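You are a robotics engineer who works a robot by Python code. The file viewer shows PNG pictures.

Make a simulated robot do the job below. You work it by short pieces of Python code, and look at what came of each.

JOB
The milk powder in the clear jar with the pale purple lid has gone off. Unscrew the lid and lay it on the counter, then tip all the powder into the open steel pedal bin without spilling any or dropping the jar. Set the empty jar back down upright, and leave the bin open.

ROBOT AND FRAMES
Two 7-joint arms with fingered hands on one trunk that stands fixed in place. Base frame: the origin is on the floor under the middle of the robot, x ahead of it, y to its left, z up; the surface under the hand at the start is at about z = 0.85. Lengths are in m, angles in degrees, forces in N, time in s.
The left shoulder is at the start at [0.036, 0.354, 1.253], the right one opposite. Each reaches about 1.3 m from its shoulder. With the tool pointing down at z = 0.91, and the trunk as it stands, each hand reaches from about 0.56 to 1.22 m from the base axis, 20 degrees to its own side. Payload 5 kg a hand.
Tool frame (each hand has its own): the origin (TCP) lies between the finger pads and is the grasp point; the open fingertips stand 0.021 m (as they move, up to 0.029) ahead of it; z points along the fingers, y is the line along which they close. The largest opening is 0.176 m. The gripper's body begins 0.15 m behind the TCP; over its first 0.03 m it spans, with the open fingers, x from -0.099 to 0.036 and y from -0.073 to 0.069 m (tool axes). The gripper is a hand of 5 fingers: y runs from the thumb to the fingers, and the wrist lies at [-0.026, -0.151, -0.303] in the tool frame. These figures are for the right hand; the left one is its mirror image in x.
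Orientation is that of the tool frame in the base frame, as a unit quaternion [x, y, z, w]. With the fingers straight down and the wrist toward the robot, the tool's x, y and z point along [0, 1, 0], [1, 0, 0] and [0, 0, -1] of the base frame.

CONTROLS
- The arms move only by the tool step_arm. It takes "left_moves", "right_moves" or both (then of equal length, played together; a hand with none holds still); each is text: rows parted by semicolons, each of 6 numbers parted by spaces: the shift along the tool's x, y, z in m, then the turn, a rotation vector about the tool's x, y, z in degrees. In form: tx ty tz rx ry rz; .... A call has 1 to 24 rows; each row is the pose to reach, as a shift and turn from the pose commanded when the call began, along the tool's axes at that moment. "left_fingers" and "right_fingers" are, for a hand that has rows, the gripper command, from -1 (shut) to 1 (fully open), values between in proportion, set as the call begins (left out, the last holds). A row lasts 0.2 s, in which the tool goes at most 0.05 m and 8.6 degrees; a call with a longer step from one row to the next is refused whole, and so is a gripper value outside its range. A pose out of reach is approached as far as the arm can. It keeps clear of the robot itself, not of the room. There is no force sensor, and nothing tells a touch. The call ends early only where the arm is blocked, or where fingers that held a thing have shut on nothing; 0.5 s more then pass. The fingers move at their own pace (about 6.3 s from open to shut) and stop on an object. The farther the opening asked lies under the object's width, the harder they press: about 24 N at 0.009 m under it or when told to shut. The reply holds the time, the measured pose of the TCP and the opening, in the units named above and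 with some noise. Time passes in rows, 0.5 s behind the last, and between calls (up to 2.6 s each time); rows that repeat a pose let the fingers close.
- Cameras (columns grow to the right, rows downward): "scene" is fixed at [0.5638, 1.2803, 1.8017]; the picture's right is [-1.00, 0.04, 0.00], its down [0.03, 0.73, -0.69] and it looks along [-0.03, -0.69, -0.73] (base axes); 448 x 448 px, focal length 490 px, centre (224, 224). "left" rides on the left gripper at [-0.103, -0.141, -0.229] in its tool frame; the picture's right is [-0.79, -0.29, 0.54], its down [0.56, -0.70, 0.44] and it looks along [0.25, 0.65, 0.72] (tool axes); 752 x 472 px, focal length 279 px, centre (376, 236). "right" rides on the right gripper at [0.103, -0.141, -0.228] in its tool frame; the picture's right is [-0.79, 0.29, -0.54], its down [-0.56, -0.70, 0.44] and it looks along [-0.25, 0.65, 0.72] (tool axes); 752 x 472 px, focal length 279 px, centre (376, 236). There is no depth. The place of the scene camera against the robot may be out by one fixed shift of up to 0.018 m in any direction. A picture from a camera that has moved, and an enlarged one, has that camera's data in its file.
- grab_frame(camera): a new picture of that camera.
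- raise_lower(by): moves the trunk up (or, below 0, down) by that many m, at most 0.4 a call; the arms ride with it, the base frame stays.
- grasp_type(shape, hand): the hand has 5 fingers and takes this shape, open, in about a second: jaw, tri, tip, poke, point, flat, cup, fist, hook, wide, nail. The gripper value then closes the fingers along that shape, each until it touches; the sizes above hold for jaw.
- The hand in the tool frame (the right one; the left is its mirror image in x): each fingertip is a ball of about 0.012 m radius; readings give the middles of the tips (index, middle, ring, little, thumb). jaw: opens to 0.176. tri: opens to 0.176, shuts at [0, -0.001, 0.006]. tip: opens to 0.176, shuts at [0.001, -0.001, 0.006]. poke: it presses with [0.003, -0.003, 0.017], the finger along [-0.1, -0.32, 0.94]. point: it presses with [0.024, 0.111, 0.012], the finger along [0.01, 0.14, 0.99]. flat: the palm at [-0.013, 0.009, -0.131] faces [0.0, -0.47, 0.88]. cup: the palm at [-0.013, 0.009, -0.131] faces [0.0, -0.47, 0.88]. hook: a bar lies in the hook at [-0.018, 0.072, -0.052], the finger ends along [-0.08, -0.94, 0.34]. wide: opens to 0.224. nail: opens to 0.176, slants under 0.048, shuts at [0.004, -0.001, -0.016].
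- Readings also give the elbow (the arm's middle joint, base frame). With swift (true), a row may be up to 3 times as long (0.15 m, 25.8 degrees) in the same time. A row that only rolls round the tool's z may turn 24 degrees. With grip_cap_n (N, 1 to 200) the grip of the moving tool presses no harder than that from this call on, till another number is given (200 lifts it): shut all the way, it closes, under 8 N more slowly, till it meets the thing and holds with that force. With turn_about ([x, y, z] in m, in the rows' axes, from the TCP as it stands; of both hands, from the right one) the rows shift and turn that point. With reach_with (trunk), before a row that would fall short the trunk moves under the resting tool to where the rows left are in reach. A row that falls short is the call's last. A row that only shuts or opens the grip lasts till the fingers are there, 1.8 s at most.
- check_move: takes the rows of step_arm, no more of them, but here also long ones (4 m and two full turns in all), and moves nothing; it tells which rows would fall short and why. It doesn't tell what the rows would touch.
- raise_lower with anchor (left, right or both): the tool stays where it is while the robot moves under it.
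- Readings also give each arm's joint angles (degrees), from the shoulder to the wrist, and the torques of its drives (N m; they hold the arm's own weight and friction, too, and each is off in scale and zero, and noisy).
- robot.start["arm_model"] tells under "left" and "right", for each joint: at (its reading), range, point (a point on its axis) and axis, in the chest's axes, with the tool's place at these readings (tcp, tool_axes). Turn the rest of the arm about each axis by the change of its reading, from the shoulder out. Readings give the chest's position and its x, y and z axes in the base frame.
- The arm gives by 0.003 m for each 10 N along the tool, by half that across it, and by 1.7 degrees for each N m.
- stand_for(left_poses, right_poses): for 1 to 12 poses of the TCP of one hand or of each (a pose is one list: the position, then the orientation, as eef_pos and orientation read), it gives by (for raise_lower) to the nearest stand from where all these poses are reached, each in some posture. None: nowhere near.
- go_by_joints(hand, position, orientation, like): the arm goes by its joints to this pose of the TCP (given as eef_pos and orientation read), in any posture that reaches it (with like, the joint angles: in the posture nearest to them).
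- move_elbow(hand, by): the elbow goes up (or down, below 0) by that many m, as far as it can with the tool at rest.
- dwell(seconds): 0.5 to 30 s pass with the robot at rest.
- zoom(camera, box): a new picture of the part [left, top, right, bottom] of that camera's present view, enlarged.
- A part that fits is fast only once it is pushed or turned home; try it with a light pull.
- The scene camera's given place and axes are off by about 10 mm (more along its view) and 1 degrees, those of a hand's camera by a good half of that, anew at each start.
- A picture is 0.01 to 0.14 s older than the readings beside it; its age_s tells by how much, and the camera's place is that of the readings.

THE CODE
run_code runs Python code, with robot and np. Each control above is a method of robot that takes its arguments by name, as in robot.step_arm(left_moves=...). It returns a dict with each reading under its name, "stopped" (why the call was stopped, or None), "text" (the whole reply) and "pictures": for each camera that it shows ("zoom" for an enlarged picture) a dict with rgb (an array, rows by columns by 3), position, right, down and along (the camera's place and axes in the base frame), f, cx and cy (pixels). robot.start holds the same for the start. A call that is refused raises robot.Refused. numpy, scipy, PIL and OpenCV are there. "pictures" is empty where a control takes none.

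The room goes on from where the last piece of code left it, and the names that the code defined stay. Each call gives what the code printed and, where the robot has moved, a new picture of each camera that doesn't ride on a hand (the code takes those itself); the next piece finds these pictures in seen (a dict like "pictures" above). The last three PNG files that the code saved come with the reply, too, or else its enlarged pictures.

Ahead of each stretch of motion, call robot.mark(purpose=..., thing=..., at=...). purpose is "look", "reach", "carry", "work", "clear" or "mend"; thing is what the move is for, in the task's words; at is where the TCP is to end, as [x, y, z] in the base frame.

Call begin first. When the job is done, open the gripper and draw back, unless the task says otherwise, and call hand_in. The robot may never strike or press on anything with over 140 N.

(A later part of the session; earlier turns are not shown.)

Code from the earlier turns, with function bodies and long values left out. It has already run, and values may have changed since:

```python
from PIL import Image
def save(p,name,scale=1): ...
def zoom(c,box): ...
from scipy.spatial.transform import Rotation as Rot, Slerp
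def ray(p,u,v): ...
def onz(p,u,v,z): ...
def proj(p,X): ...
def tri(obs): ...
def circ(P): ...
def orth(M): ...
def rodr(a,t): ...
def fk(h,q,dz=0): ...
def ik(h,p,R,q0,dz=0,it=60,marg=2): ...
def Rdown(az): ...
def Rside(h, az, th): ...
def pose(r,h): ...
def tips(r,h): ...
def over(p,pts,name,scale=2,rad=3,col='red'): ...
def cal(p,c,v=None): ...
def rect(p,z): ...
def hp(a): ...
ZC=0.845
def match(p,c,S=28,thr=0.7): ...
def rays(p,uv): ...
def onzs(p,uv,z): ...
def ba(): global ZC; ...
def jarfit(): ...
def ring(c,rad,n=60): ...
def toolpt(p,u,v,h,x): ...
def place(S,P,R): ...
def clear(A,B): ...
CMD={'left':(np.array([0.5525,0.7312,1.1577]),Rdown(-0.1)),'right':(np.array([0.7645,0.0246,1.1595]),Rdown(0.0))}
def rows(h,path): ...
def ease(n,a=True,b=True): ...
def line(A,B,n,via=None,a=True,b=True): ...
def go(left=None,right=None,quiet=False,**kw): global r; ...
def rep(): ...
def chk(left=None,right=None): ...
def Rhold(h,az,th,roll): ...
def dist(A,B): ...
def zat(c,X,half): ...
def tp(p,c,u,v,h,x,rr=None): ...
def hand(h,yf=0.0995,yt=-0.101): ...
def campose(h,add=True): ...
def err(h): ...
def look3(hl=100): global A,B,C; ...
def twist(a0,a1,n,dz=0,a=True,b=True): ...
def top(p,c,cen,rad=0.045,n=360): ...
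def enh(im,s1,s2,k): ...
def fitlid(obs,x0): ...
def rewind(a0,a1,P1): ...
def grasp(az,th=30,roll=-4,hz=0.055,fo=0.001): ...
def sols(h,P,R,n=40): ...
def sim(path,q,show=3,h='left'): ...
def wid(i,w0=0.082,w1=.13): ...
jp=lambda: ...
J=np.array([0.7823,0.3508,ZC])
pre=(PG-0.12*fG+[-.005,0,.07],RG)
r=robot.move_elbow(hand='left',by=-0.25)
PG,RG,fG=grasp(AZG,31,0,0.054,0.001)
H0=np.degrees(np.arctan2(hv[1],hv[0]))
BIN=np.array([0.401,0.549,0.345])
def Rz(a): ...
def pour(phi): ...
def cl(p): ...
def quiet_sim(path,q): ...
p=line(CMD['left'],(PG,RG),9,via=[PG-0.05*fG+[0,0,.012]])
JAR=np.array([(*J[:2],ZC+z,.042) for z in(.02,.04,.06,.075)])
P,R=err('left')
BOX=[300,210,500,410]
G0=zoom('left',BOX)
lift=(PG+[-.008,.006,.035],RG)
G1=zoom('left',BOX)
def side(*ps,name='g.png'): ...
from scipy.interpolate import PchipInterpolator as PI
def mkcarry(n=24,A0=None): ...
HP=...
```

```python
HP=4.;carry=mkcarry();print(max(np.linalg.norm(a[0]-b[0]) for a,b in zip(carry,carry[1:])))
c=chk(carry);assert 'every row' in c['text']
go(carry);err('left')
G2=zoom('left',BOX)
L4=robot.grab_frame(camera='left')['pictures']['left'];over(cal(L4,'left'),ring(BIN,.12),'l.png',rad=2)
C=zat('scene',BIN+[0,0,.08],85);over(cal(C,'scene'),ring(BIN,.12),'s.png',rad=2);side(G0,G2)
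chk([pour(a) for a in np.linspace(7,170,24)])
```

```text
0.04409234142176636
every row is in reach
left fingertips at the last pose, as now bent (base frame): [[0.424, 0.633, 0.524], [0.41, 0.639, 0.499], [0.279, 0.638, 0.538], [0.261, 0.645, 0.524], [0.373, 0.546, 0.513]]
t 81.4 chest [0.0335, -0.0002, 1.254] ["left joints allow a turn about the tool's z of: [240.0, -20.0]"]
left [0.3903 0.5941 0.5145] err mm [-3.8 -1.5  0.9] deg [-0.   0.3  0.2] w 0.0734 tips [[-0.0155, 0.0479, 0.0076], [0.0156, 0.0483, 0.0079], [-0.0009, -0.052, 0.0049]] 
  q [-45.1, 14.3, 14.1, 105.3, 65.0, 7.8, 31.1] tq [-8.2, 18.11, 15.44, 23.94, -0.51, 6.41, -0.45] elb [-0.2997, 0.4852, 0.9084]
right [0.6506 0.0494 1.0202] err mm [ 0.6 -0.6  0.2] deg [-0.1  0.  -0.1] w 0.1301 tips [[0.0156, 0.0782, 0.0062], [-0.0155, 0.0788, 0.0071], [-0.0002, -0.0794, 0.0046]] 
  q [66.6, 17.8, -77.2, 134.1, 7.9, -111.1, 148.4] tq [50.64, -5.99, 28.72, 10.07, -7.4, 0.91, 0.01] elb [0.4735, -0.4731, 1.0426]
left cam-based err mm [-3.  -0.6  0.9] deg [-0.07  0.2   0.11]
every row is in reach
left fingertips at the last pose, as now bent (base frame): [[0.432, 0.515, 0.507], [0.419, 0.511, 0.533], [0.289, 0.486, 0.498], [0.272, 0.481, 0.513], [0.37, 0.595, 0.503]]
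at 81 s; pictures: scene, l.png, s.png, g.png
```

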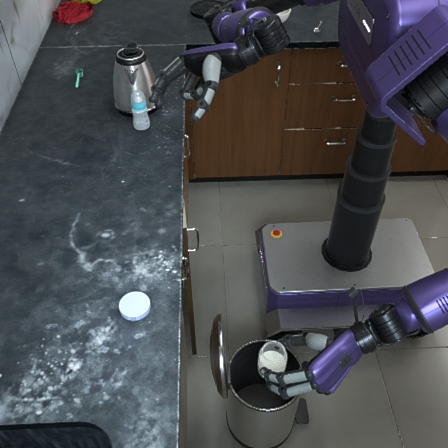

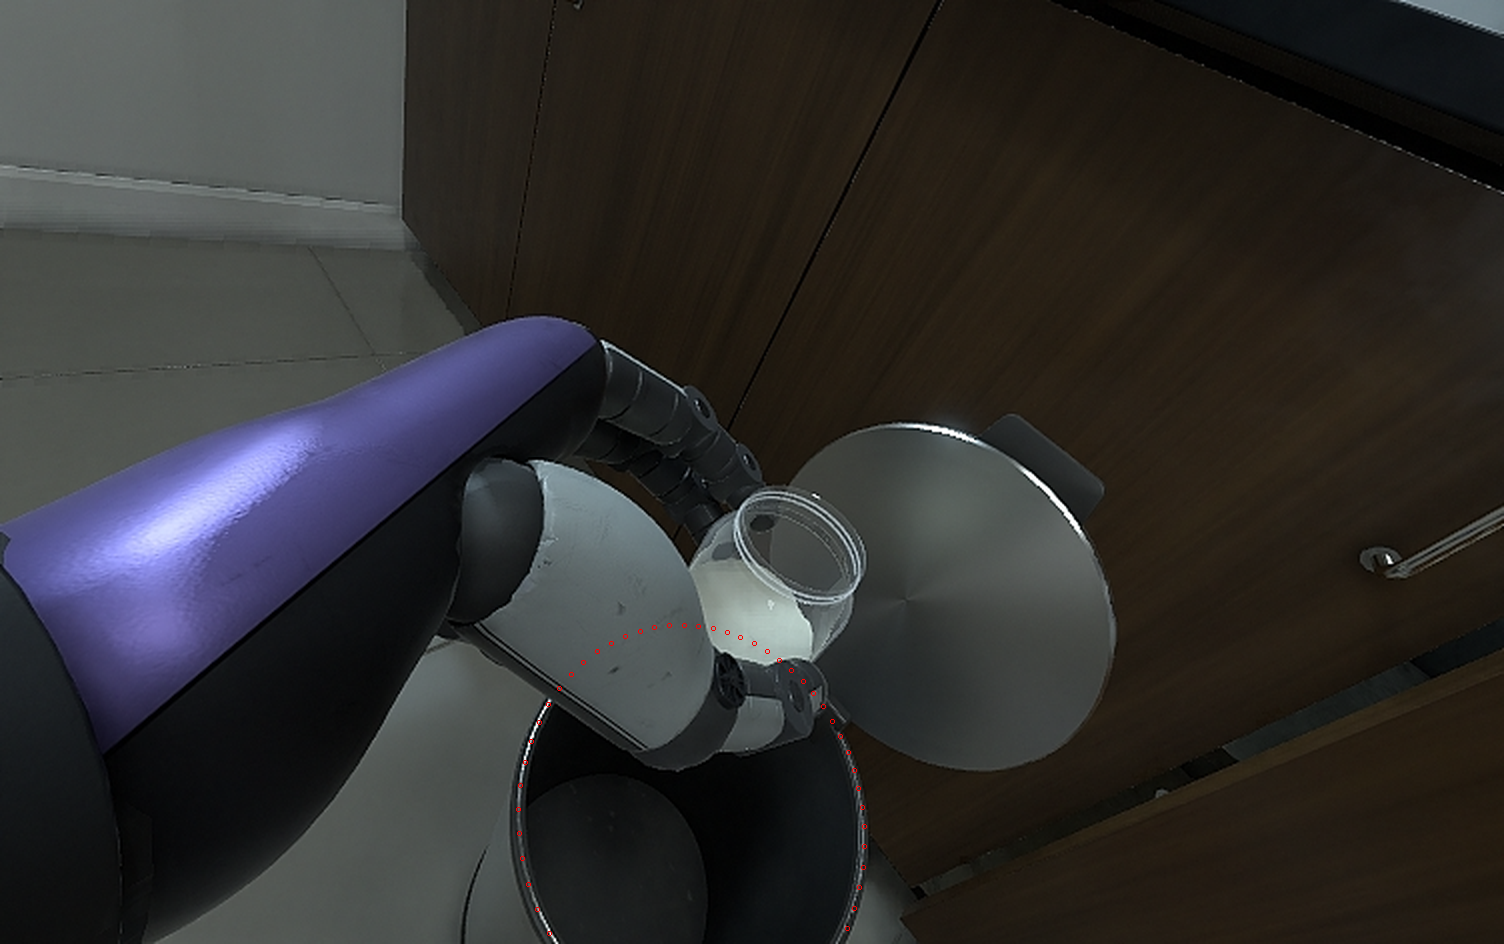

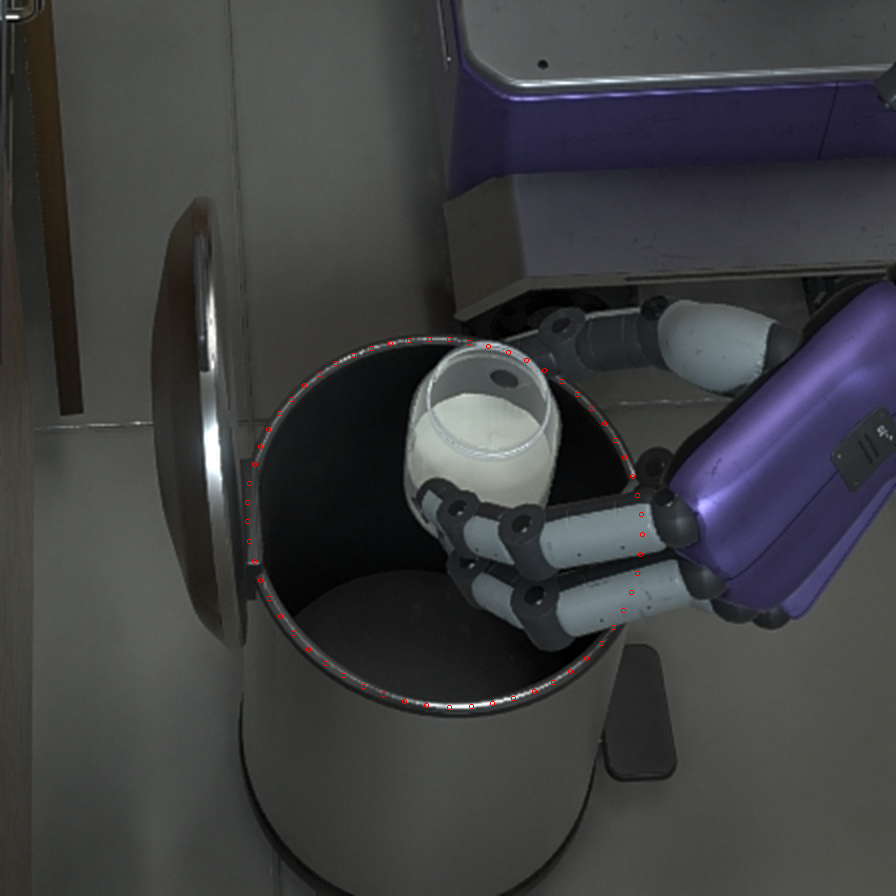

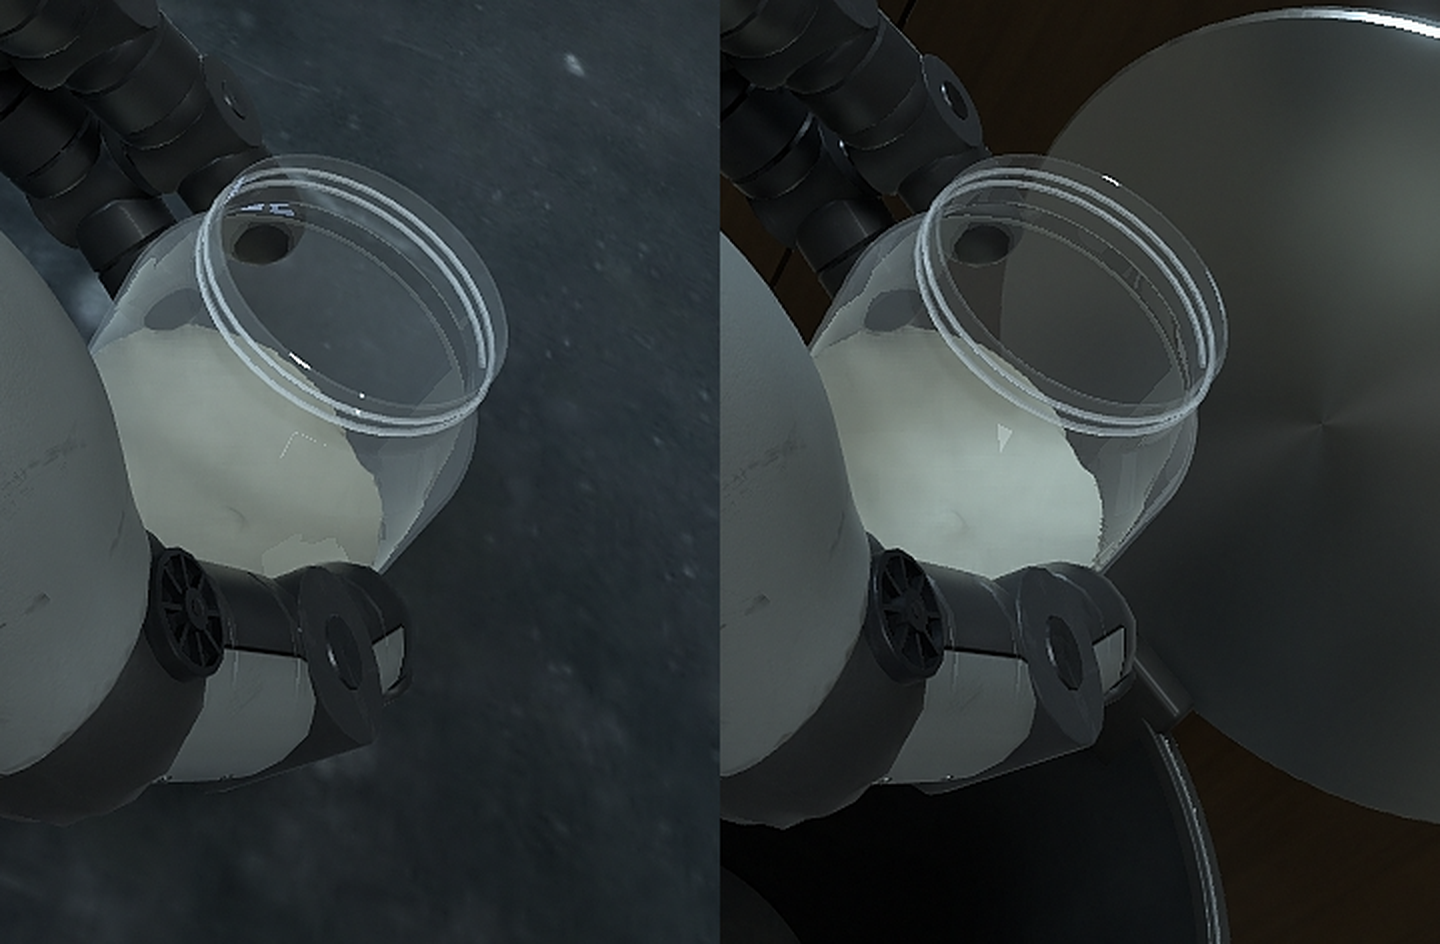

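```python
def tilt(a0,a1,n,a=True,b=True): return [pour(a0+(a1-a0)*t) for t in ease(n,a,b)]
def lookp():
    global L4,C,G
    G=zoom('left',BOX);side(G0,G)
    L4=robot.grab_frame(camera='left')['pictures']['left'];save(L4,'l.png',2)
    C=zat('scene',BIN+[0,0,.08],85);save(C,'s.png',2)
robot.mark(purpose='work',thing='milk powder into the pedal bin',at=list(map(float,pour(165)[0])))
go(tilt(0,85,18));lookp()
```

```text
t 85.4 chest [0.0335, -0.0004, 1.254] ["left joints allow a turn about the tool's z of: [290.0, -50.0]"]
left [0.3884 0.6215 0.4579] err mm [-3.9  0.1  2.1] deg [ 0.1 -0.   0.6] w 0.0734 tips [[-0.0155, 0.0479, 0.0076], [0.0156, 0.0483, 0.0079], [-0.0009, -0.052, 0.0049]] 
  q [-29.3, -1.7, 15.7, 78.4, 20.9, 54.0, -17.9] tq [-4.53, 9.9, 6.55, 21.79, -0.42, 8.4, 0.07] elb [-0.2102, 0.3455, 0.8177]
right [0.6506 0.0493 1.0202] err mm [ 0.6 -0.7  0.2] deg [-0.1  0.  -0.1] w 0.1301 tips [[0.0156, 0.0782, 0.0062], [-0.0155, 0.0788, 0.0071], [-0.0002, -0.0794, 0.0046]] 
  q [66.6, 17.8, -77.2, 134.1, 7.9, -111.1, 148.4] tq [50.05, -5.57, 28.42, 10.78, -7.58, 1.14, 0.02] elb [0.4768, -0.4718, 1.0419]
at 86 s; pictures: scene, g.png, l.png, s.png
```

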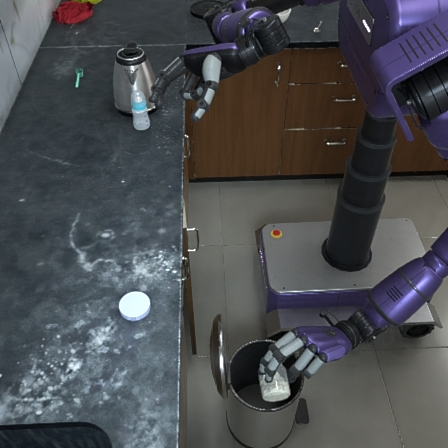

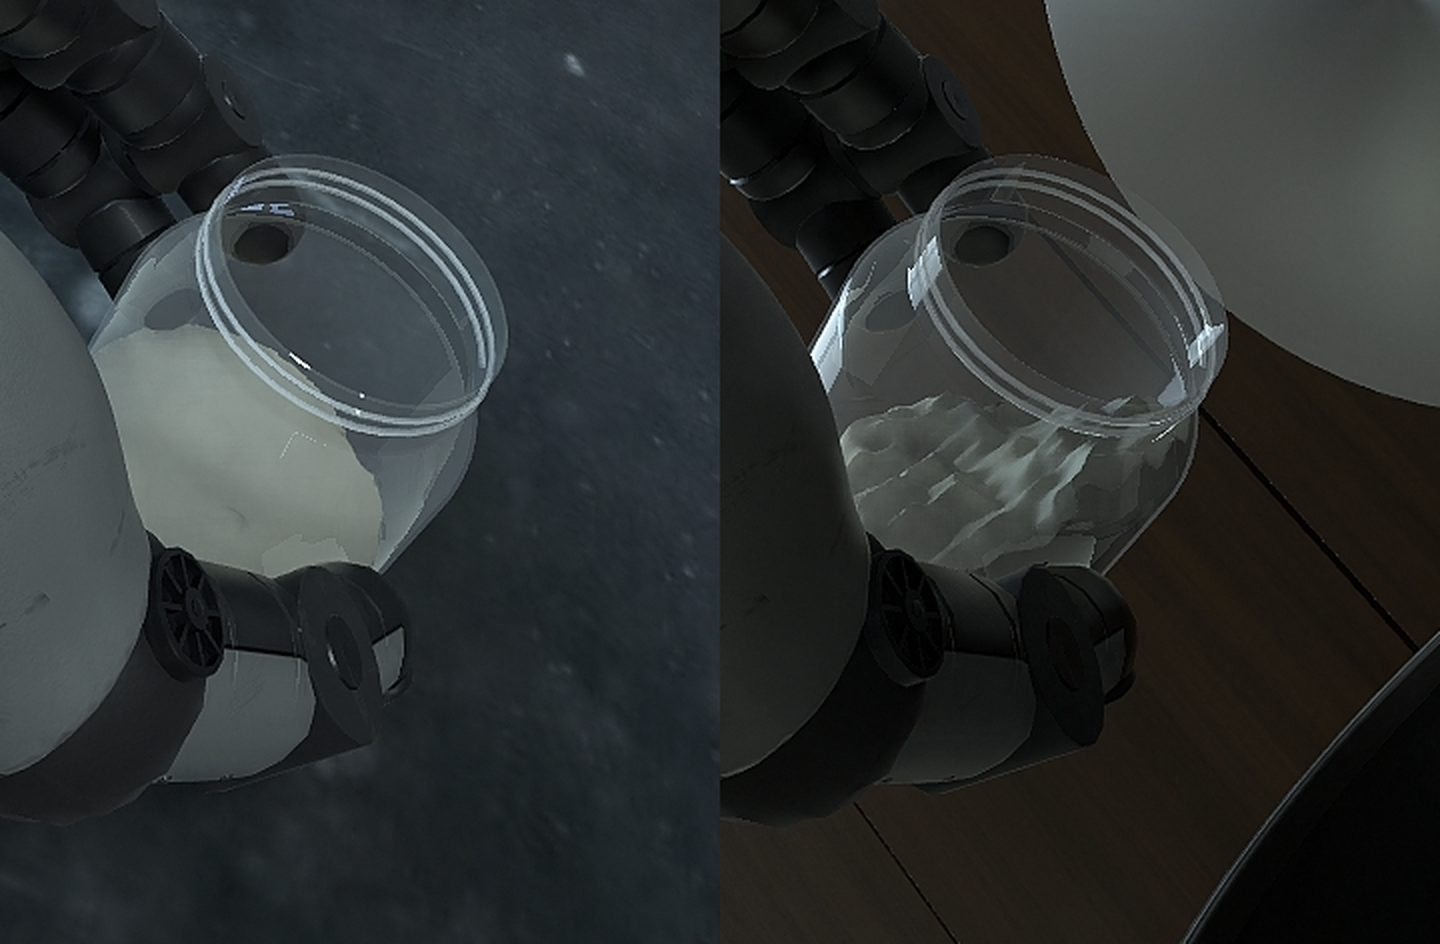

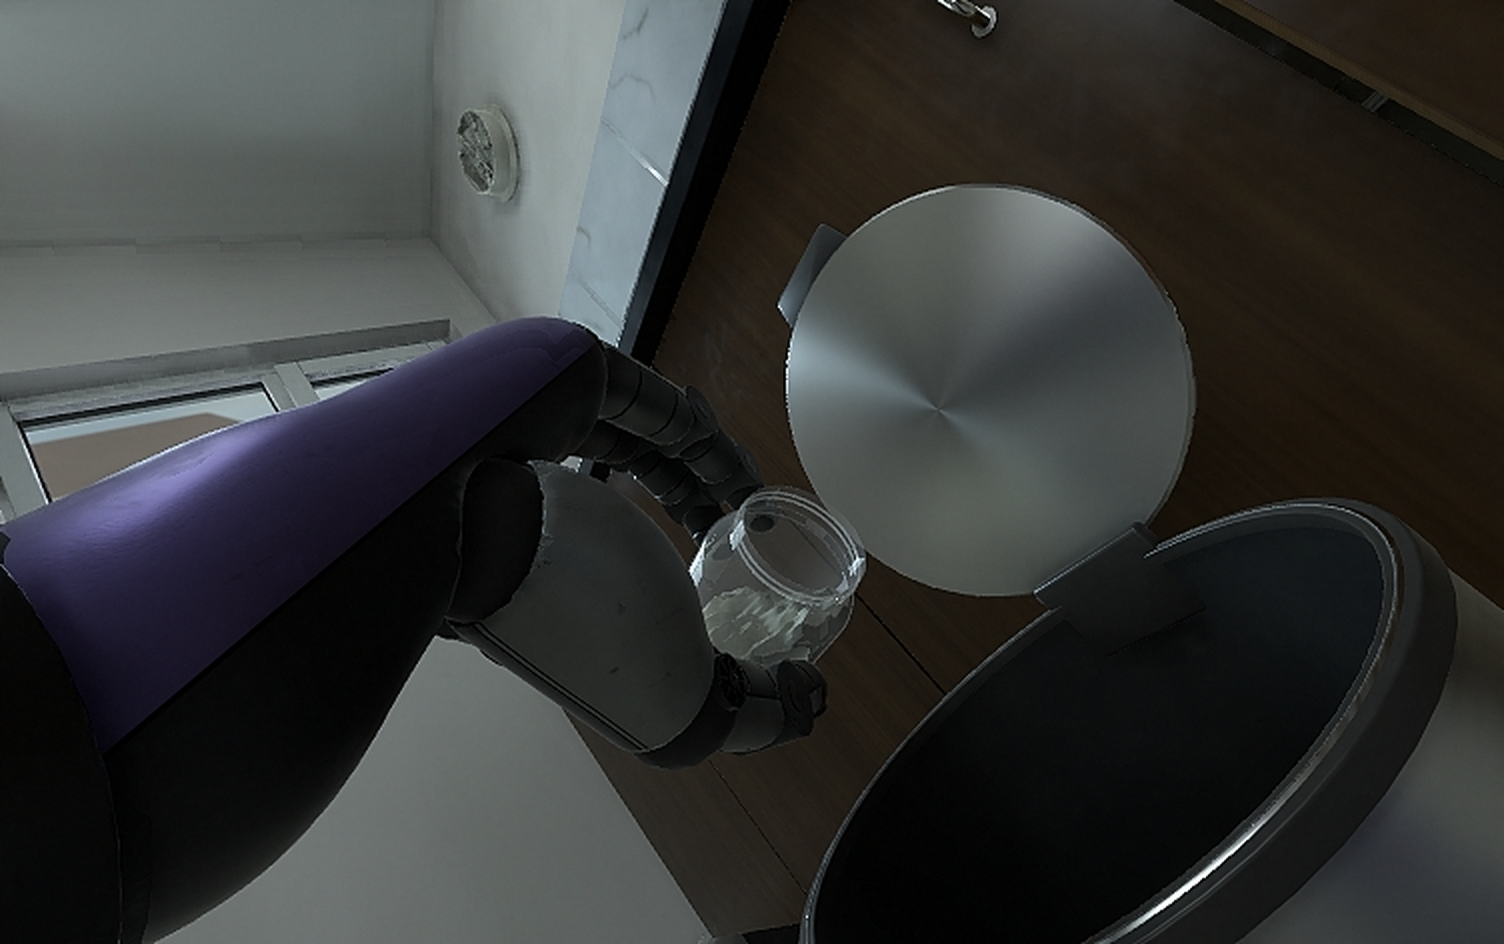

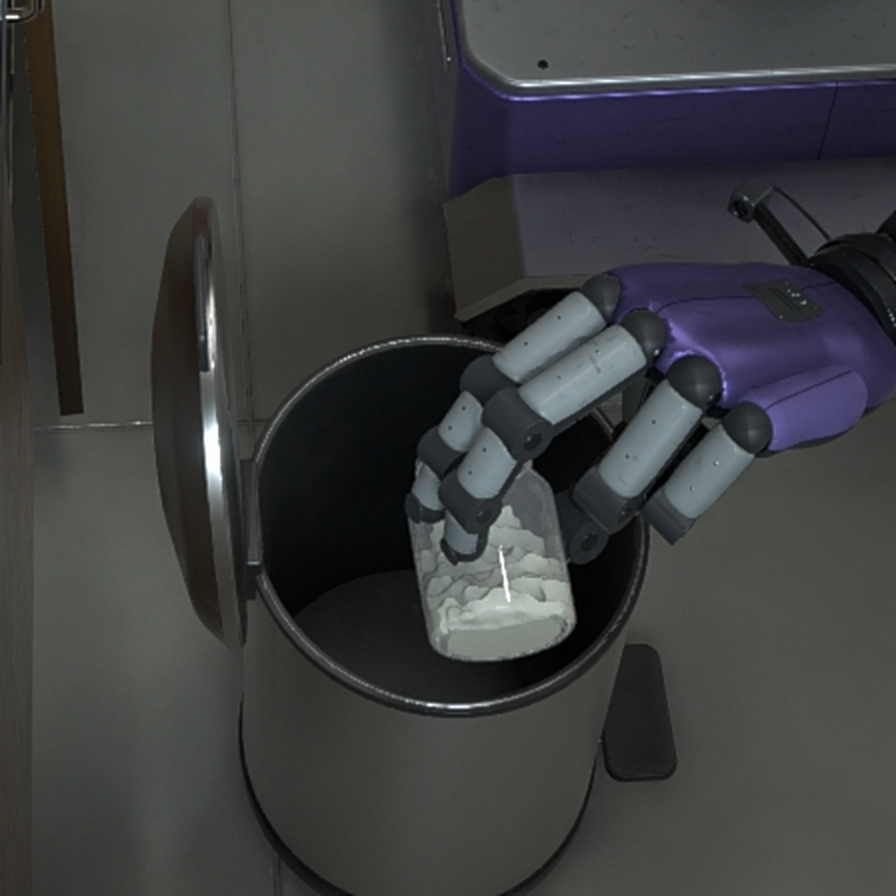

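```python
p=tilt(85,135,24);c=chk(p);assert 'every row' in c['text']
go(p);lookp()
```

```text
every row is in reach
left fingertips at the last pose, as now bent (base frame): [[0.429, 0.555, 0.5], [0.415, 0.567, 0.524], [0.287, 0.524, 0.504], [0.269, 0.528, 0.518], [0.368, 0.617, 0.449]]
t 91.0 chest [0.0342, 0.001, 1.2545] ["left joints allow a turn about the tool's z of: [100.0, -110.0]"]
left [0.392  0.5842 0.4832] err mm [-2.9 -0.3  3.1] deg [-0.3  0.2 -0.1] w 0.0734 tips [[-0.0163, 0.0482, 0.0067], [0.0156, 0.0483, 0.0079], [-0.0009, -0.052, 0.0049]] 
  q [-20.9, 0.6, 14.9, 59.0, 3.4, 80.4, -54.3] tq [2.19, 11.04, 3.93, 16.07, 1.32, 7.37, 0.42] elb [-0.1387, 0.3667, 0.7845]
right [0.6508 0.0493 1.0199] err mm [ 0.8 -0.7 -0.1] deg [-0.1  0.  -0.1] w 0.1301 tips [[0.0156, 0.0782, 0.0062], [-0.0155, 0.0788, 0.0071], [-0.0002, -0.0794, 0.0046]] 
  q [66.6, 17.8, -77.3, 134.1, 7.8, -111.1, 148.4] tq [51.59, -5.89, 28.21, 10.69, -7.47, 1.16, -0.01] elb [0.4723, -0.4719, 1.0406]
at 93 s; pictures: scene, g.png, l.png, s.png
```

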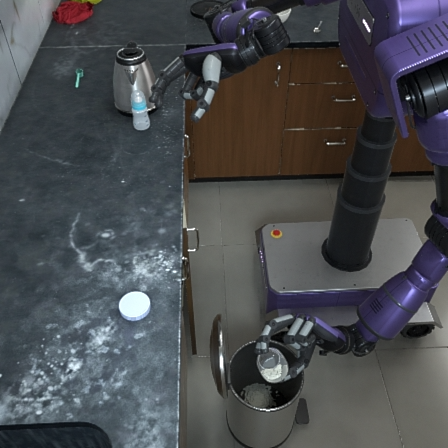

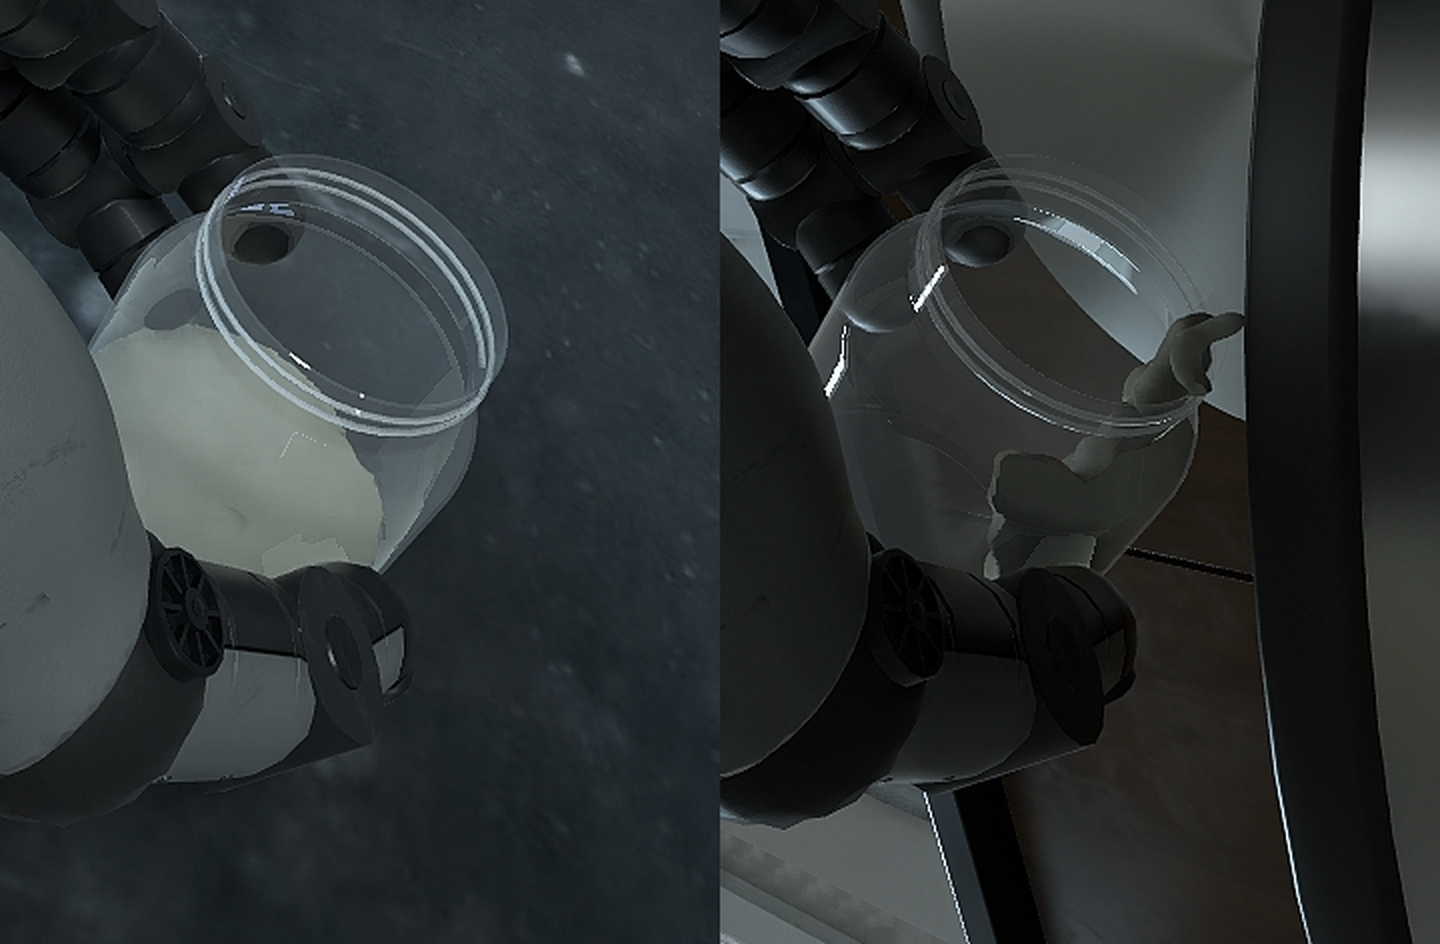

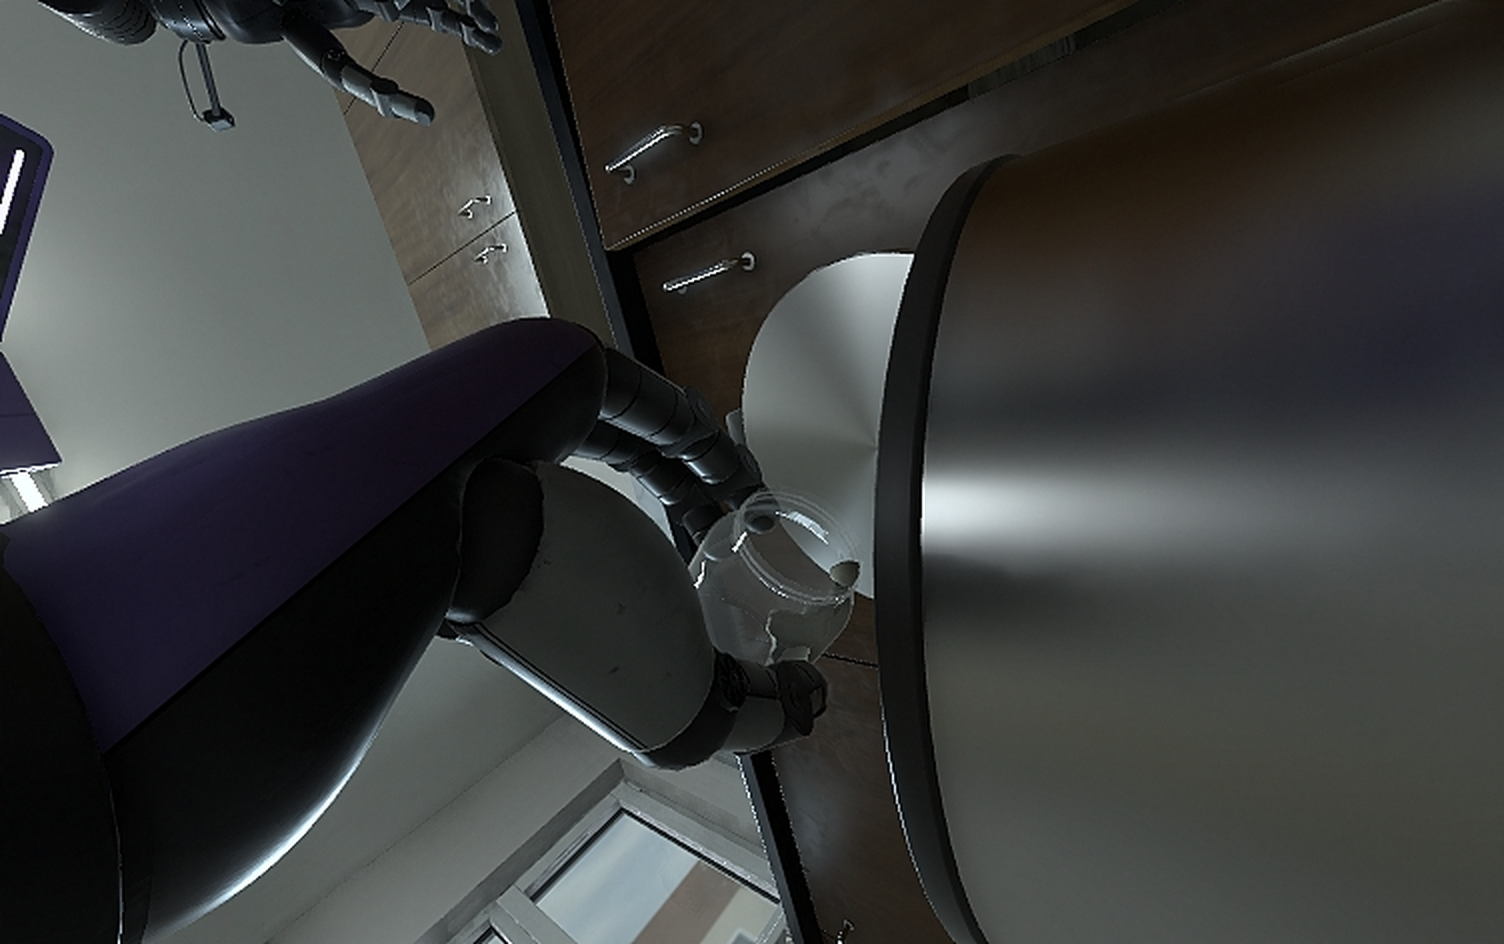

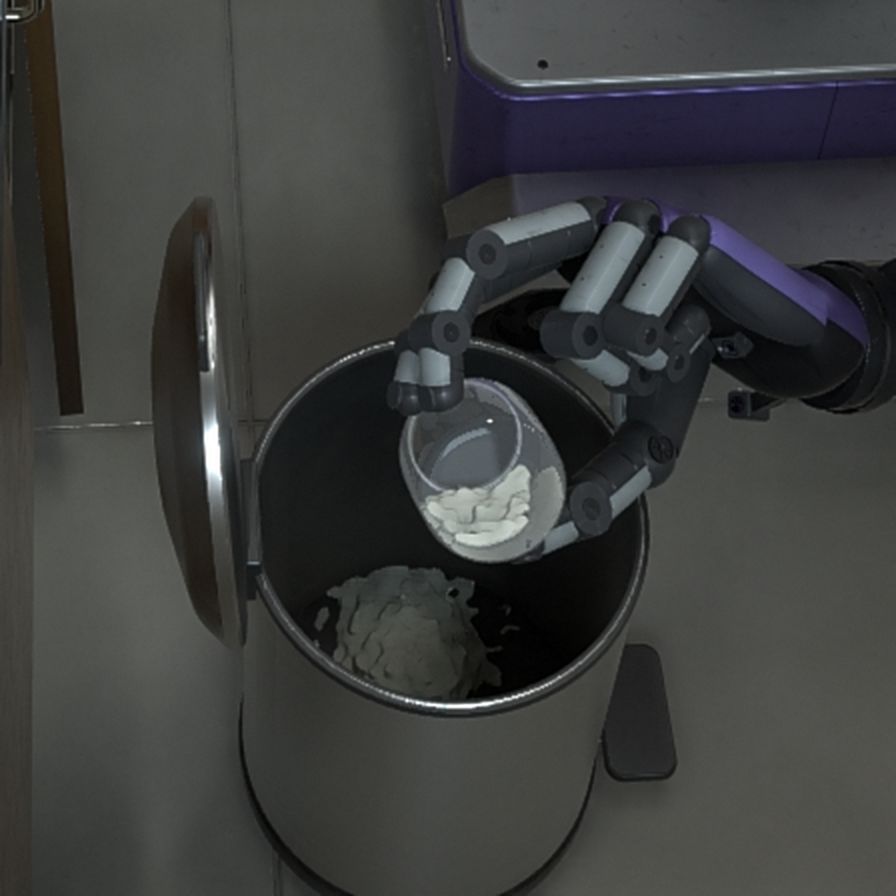

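```python
p=tilt(135,170,16);c=chk(p);assert 'every row' in c['text']
go(p);lookp()
```

```text
every row is in reach
left fingertips at the last pose, as now bent (base frame): [[0.433, 0.515, 0.506], [0.419, 0.511, 0.533], [0.289, 0.486, 0.498], [0.272, 0.481, 0.513], [0.37, 0.595, 0.503]]
t 97.2 chest [0.034, 0.0008, 1.2546] ["left joints allow a turn about the tool's z of: [60.0, -20.0]"]
left [0.3945 0.5488 0.5088] err mm [-2.8 -1.   0.7] deg [-0.4  0.5 -0. ] w 0.0734 tips [[-0.0163, 0.0482, 0.0067], [0.0156, 0.0483, 0.0079], [-0.0009, -0.052, 0.0049]] 
  q [-19.3, 3.0, 15.9, 55.1, -11.3, 85.8, -82.0] tq [1.42, 12.0, 3.64, 16.1, 2.58, 6.98, 0.22] elb [-0.1255, 0.3883, 0.7808]
right [0.6506 0.0491 1.0201] err mm [ 0.6 -0.9  0.1] deg [-0.1  0.  -0.1] w 0.1301 tips [[0.0156, 0.0782, 0.0062], [-0.0155, 0.0788, 0.0071], [-0.0002, -0.0794, 0.0046]] 
  q [66.6, 17.8, -77.3, 134.1, 7.8, -111.1, 148.4] tq [50.64, -5.19, 28.78, 12.05, -7.37, 1.24, 0.09] elb [0.4723, -0.4719, 1.0406]
at 97 s; pictures: scene, g.png, l.png, s.png
```

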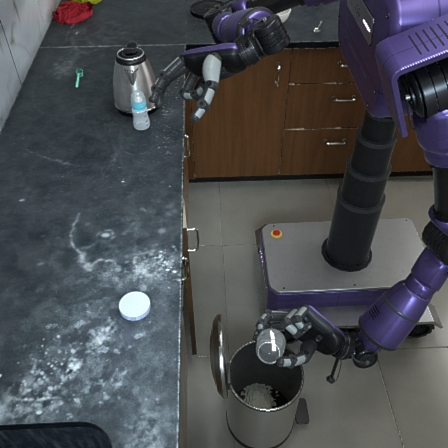

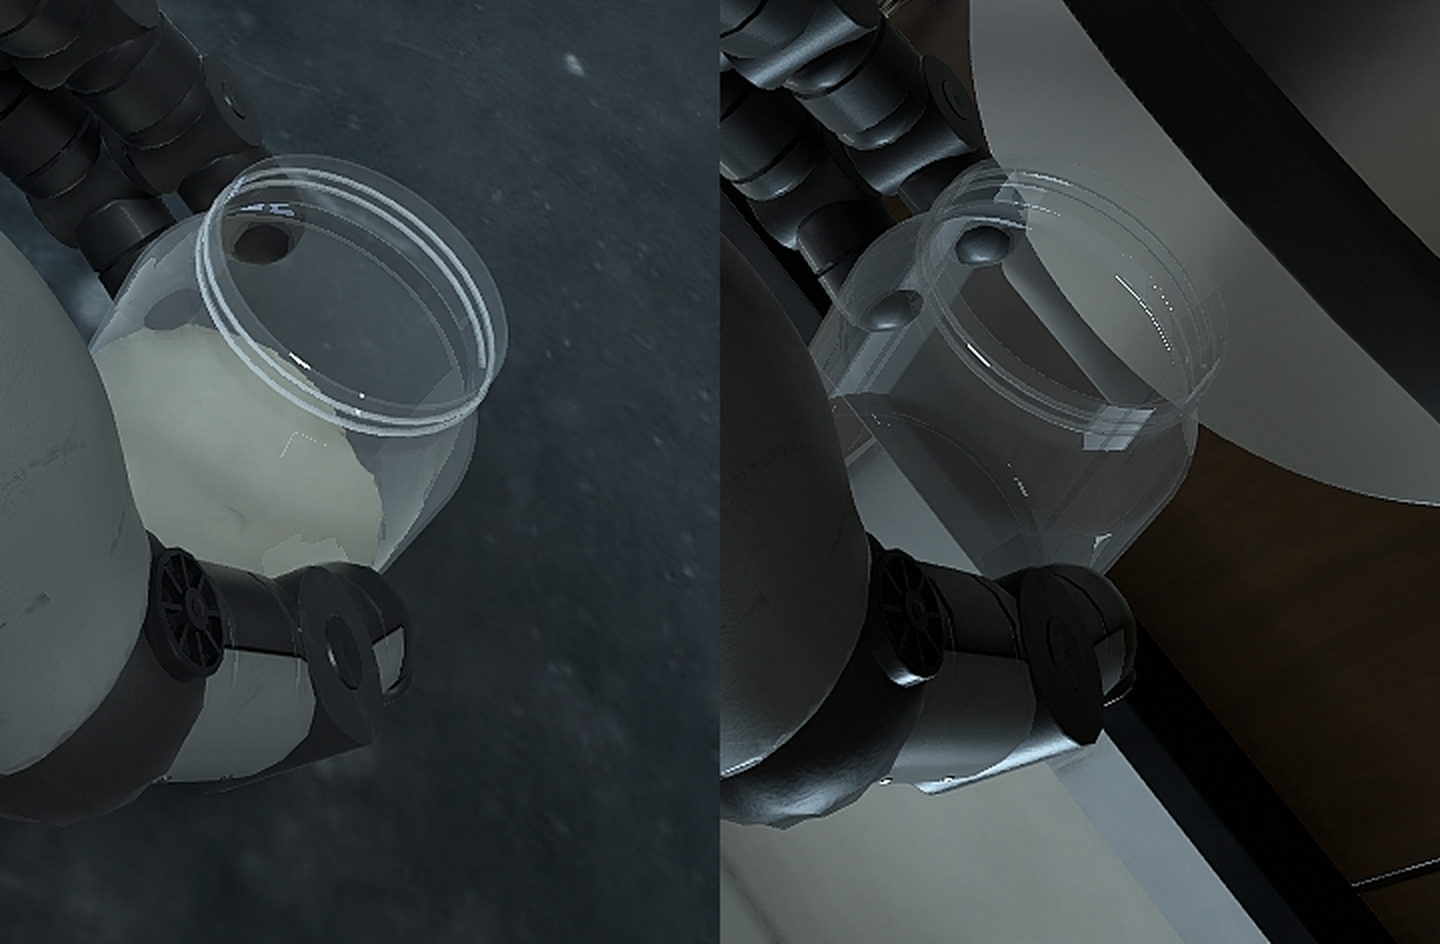

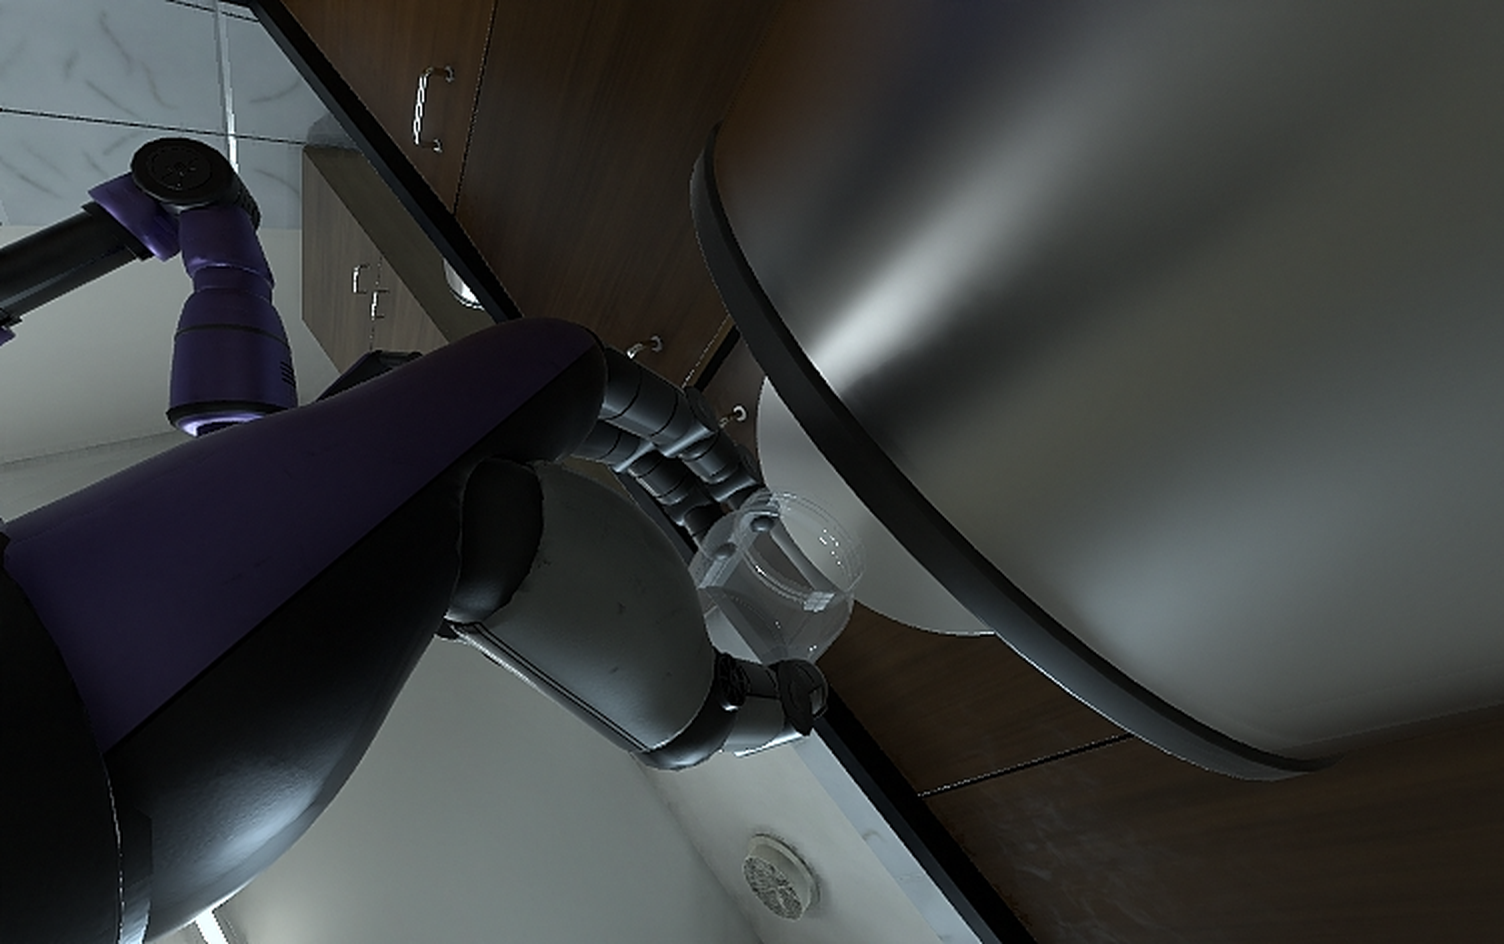

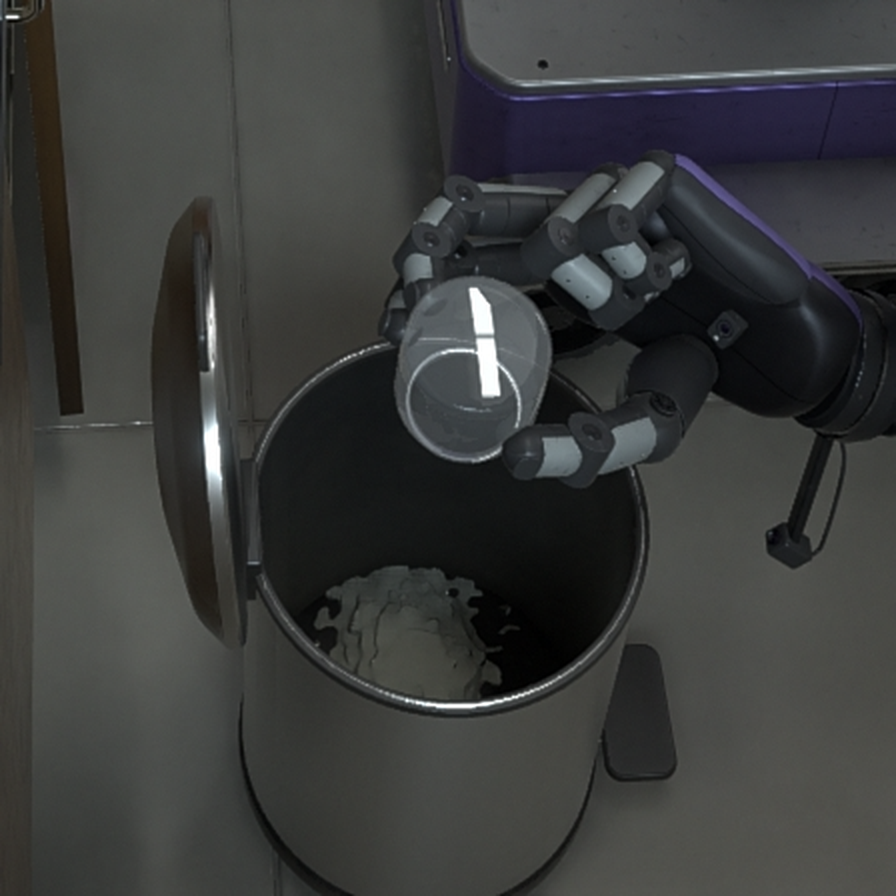

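```python
def back(k):
    ts=ease(24);o=[];dP=carry[k][0]-pour(0)[0];dy=np.degrees(Rot.from_matrix(carry[k][1]@pour(0)[1].T).as_rotvec()[2])
    Pa=pour(170)[0];Pb=carry[k][0]
    for t in ts:
        R=pour(170*(1-t))[1];o.append((Pa+(Pb-Pa)*t**1.3,Rz(dy*t**3)@R))
    return o
for k in(15,16,17,18,19,20):
    b=back(k);rest=carry[:k][::-1]+[lift,(PG,RG)]
    Q,em=quiet_sim(b+rest,r['left_joint angles'])
    c=robot.check_move(left_moves=rows('left',b[2:12:3]+b[13::2]+rest[1:-1:2]+[rest[-1]]))
    print(k,carry[k][0],round(em,4),Q[23].round(),Q[-1].round(),'maxdq',np.abs(np.diff(Q,axis=0)).max().round(),np.min([cl(p) for p in b],0),c['text'].split('\n')[0][:150])
```

```text
15 [0.4301 0.6197 0.7786] 0.0001 [-37.   4.  48. 130.  71. -44.  27.] [  7.  29.   2. 123.  36. -57.  70.] maxdq 10.0 [0.046 0.075 0.126] every row is in reach
16 [0.4199 0.6207 0.7415] 0.0001 [-37.  -2.  46. 129.  68. -41.  25.] [  7.  29.   2. 123.  36. -57.  70.] maxdq 11.0 [0.046 0.076 0.139] every row is in reach
17 [0.4119 0.6193 0.7018] 0.0001 [-37.  -6.  44. 127.  67. -36.  22.] [  7.  30.   2. 123.  35. -56.  70.] maxdq 10.0 [0.046 0.076 0.149] every row is in reach
18 [0.4058 0.6157 0.66  ] 0.0001 [-38.  -6.  40. 123.  68. -29.  19.] [  7.  32.   1. 123.  35. -55.  73.] maxdq 9.0 [0.046 0.076 0.155] every row is in reach
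19 [0.4014 0.6105 0.6165] 0.0001 [-41.  -2.  33. 118.  71. -19.  16.] [  7.  36.  -2. 123.  35. -52.  77.] maxdq 7.0 [0.046 0.076 0.16 ] every row is in reach
20 [0.3983 0.605  0.5771] 0.0001 [-45.   6.  25. 113.  75.  -6.  17.] [  8.  39.  -4. 123.  34. -51.  80.] maxdq 9.0 [0.046 0.076 0.162] every row is in reach
at 97 s; pictures: scene
```

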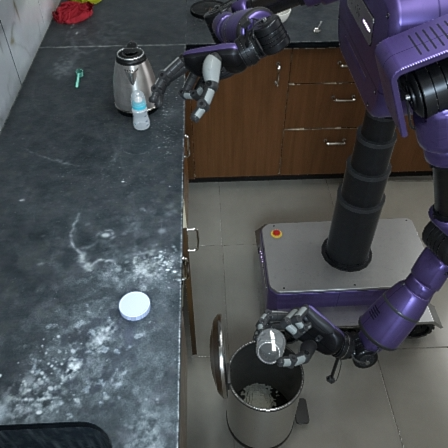

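```python
b=back(19);c=chk(b);assert 'every row' in c['text']
robot.mark(purpose='carry',thing='empty jar',at=list(map(float,PG)))
go(b);lookp()
```

```text
every row is in reach
left fingertips at the last pose, as now bent (base frame): [[0.433, 0.647, 0.628], [0.419, 0.654, 0.601], [0.287, 0.657, 0.64], [0.269, 0.663, 0.627], [0.38, 0.561, 0.616]]
t 102.7 chest [0.0337, -0.0012, 1.2539] ["left joints allow a turn about the tool's z of: [0.0, -40.0]"]
left [0.3994 0.6104 0.6191] err mm [-2.  -0.1  2.6] deg [ 0.1  0.3 -0.2] w 0.0734 tips [[-0.0163, 0.0482, 0.0067], [0.0156, 0.0483, 0.0079], [-0.0009, -0.052, 0.0049]] 
  q [-53.5, 23.8, 16.0, 118.3, 116.1, 11.9, -11.3] tq [-9.4, 17.37, 16.91, 24.08, -1.2, 1.61, -0.6] elb [-0.3238, 0.565, 0.9779]
right [0.6507 0.0492 1.02  ] err mm [ 0.7 -0.8  0. ] deg [-0.1  0.  -0.1] w 0.1301 tips [[0.0156, 0.0782, 0.0062], [-0.0155, 0.0788, 0.0071], [-0.0002, -0.0794, 0.0046]] 
  q [66.6, 17.8, -77.2, 134.1, 7.9, -111.1, 148.4] tq [50.92, -5.86, 28.6, 10.5, -7.5, 1.22, -0.05] elb [0.4744, -0.4733, 1.039]
at 103 s; pictures: scene, g.png, l.png, s.png
```

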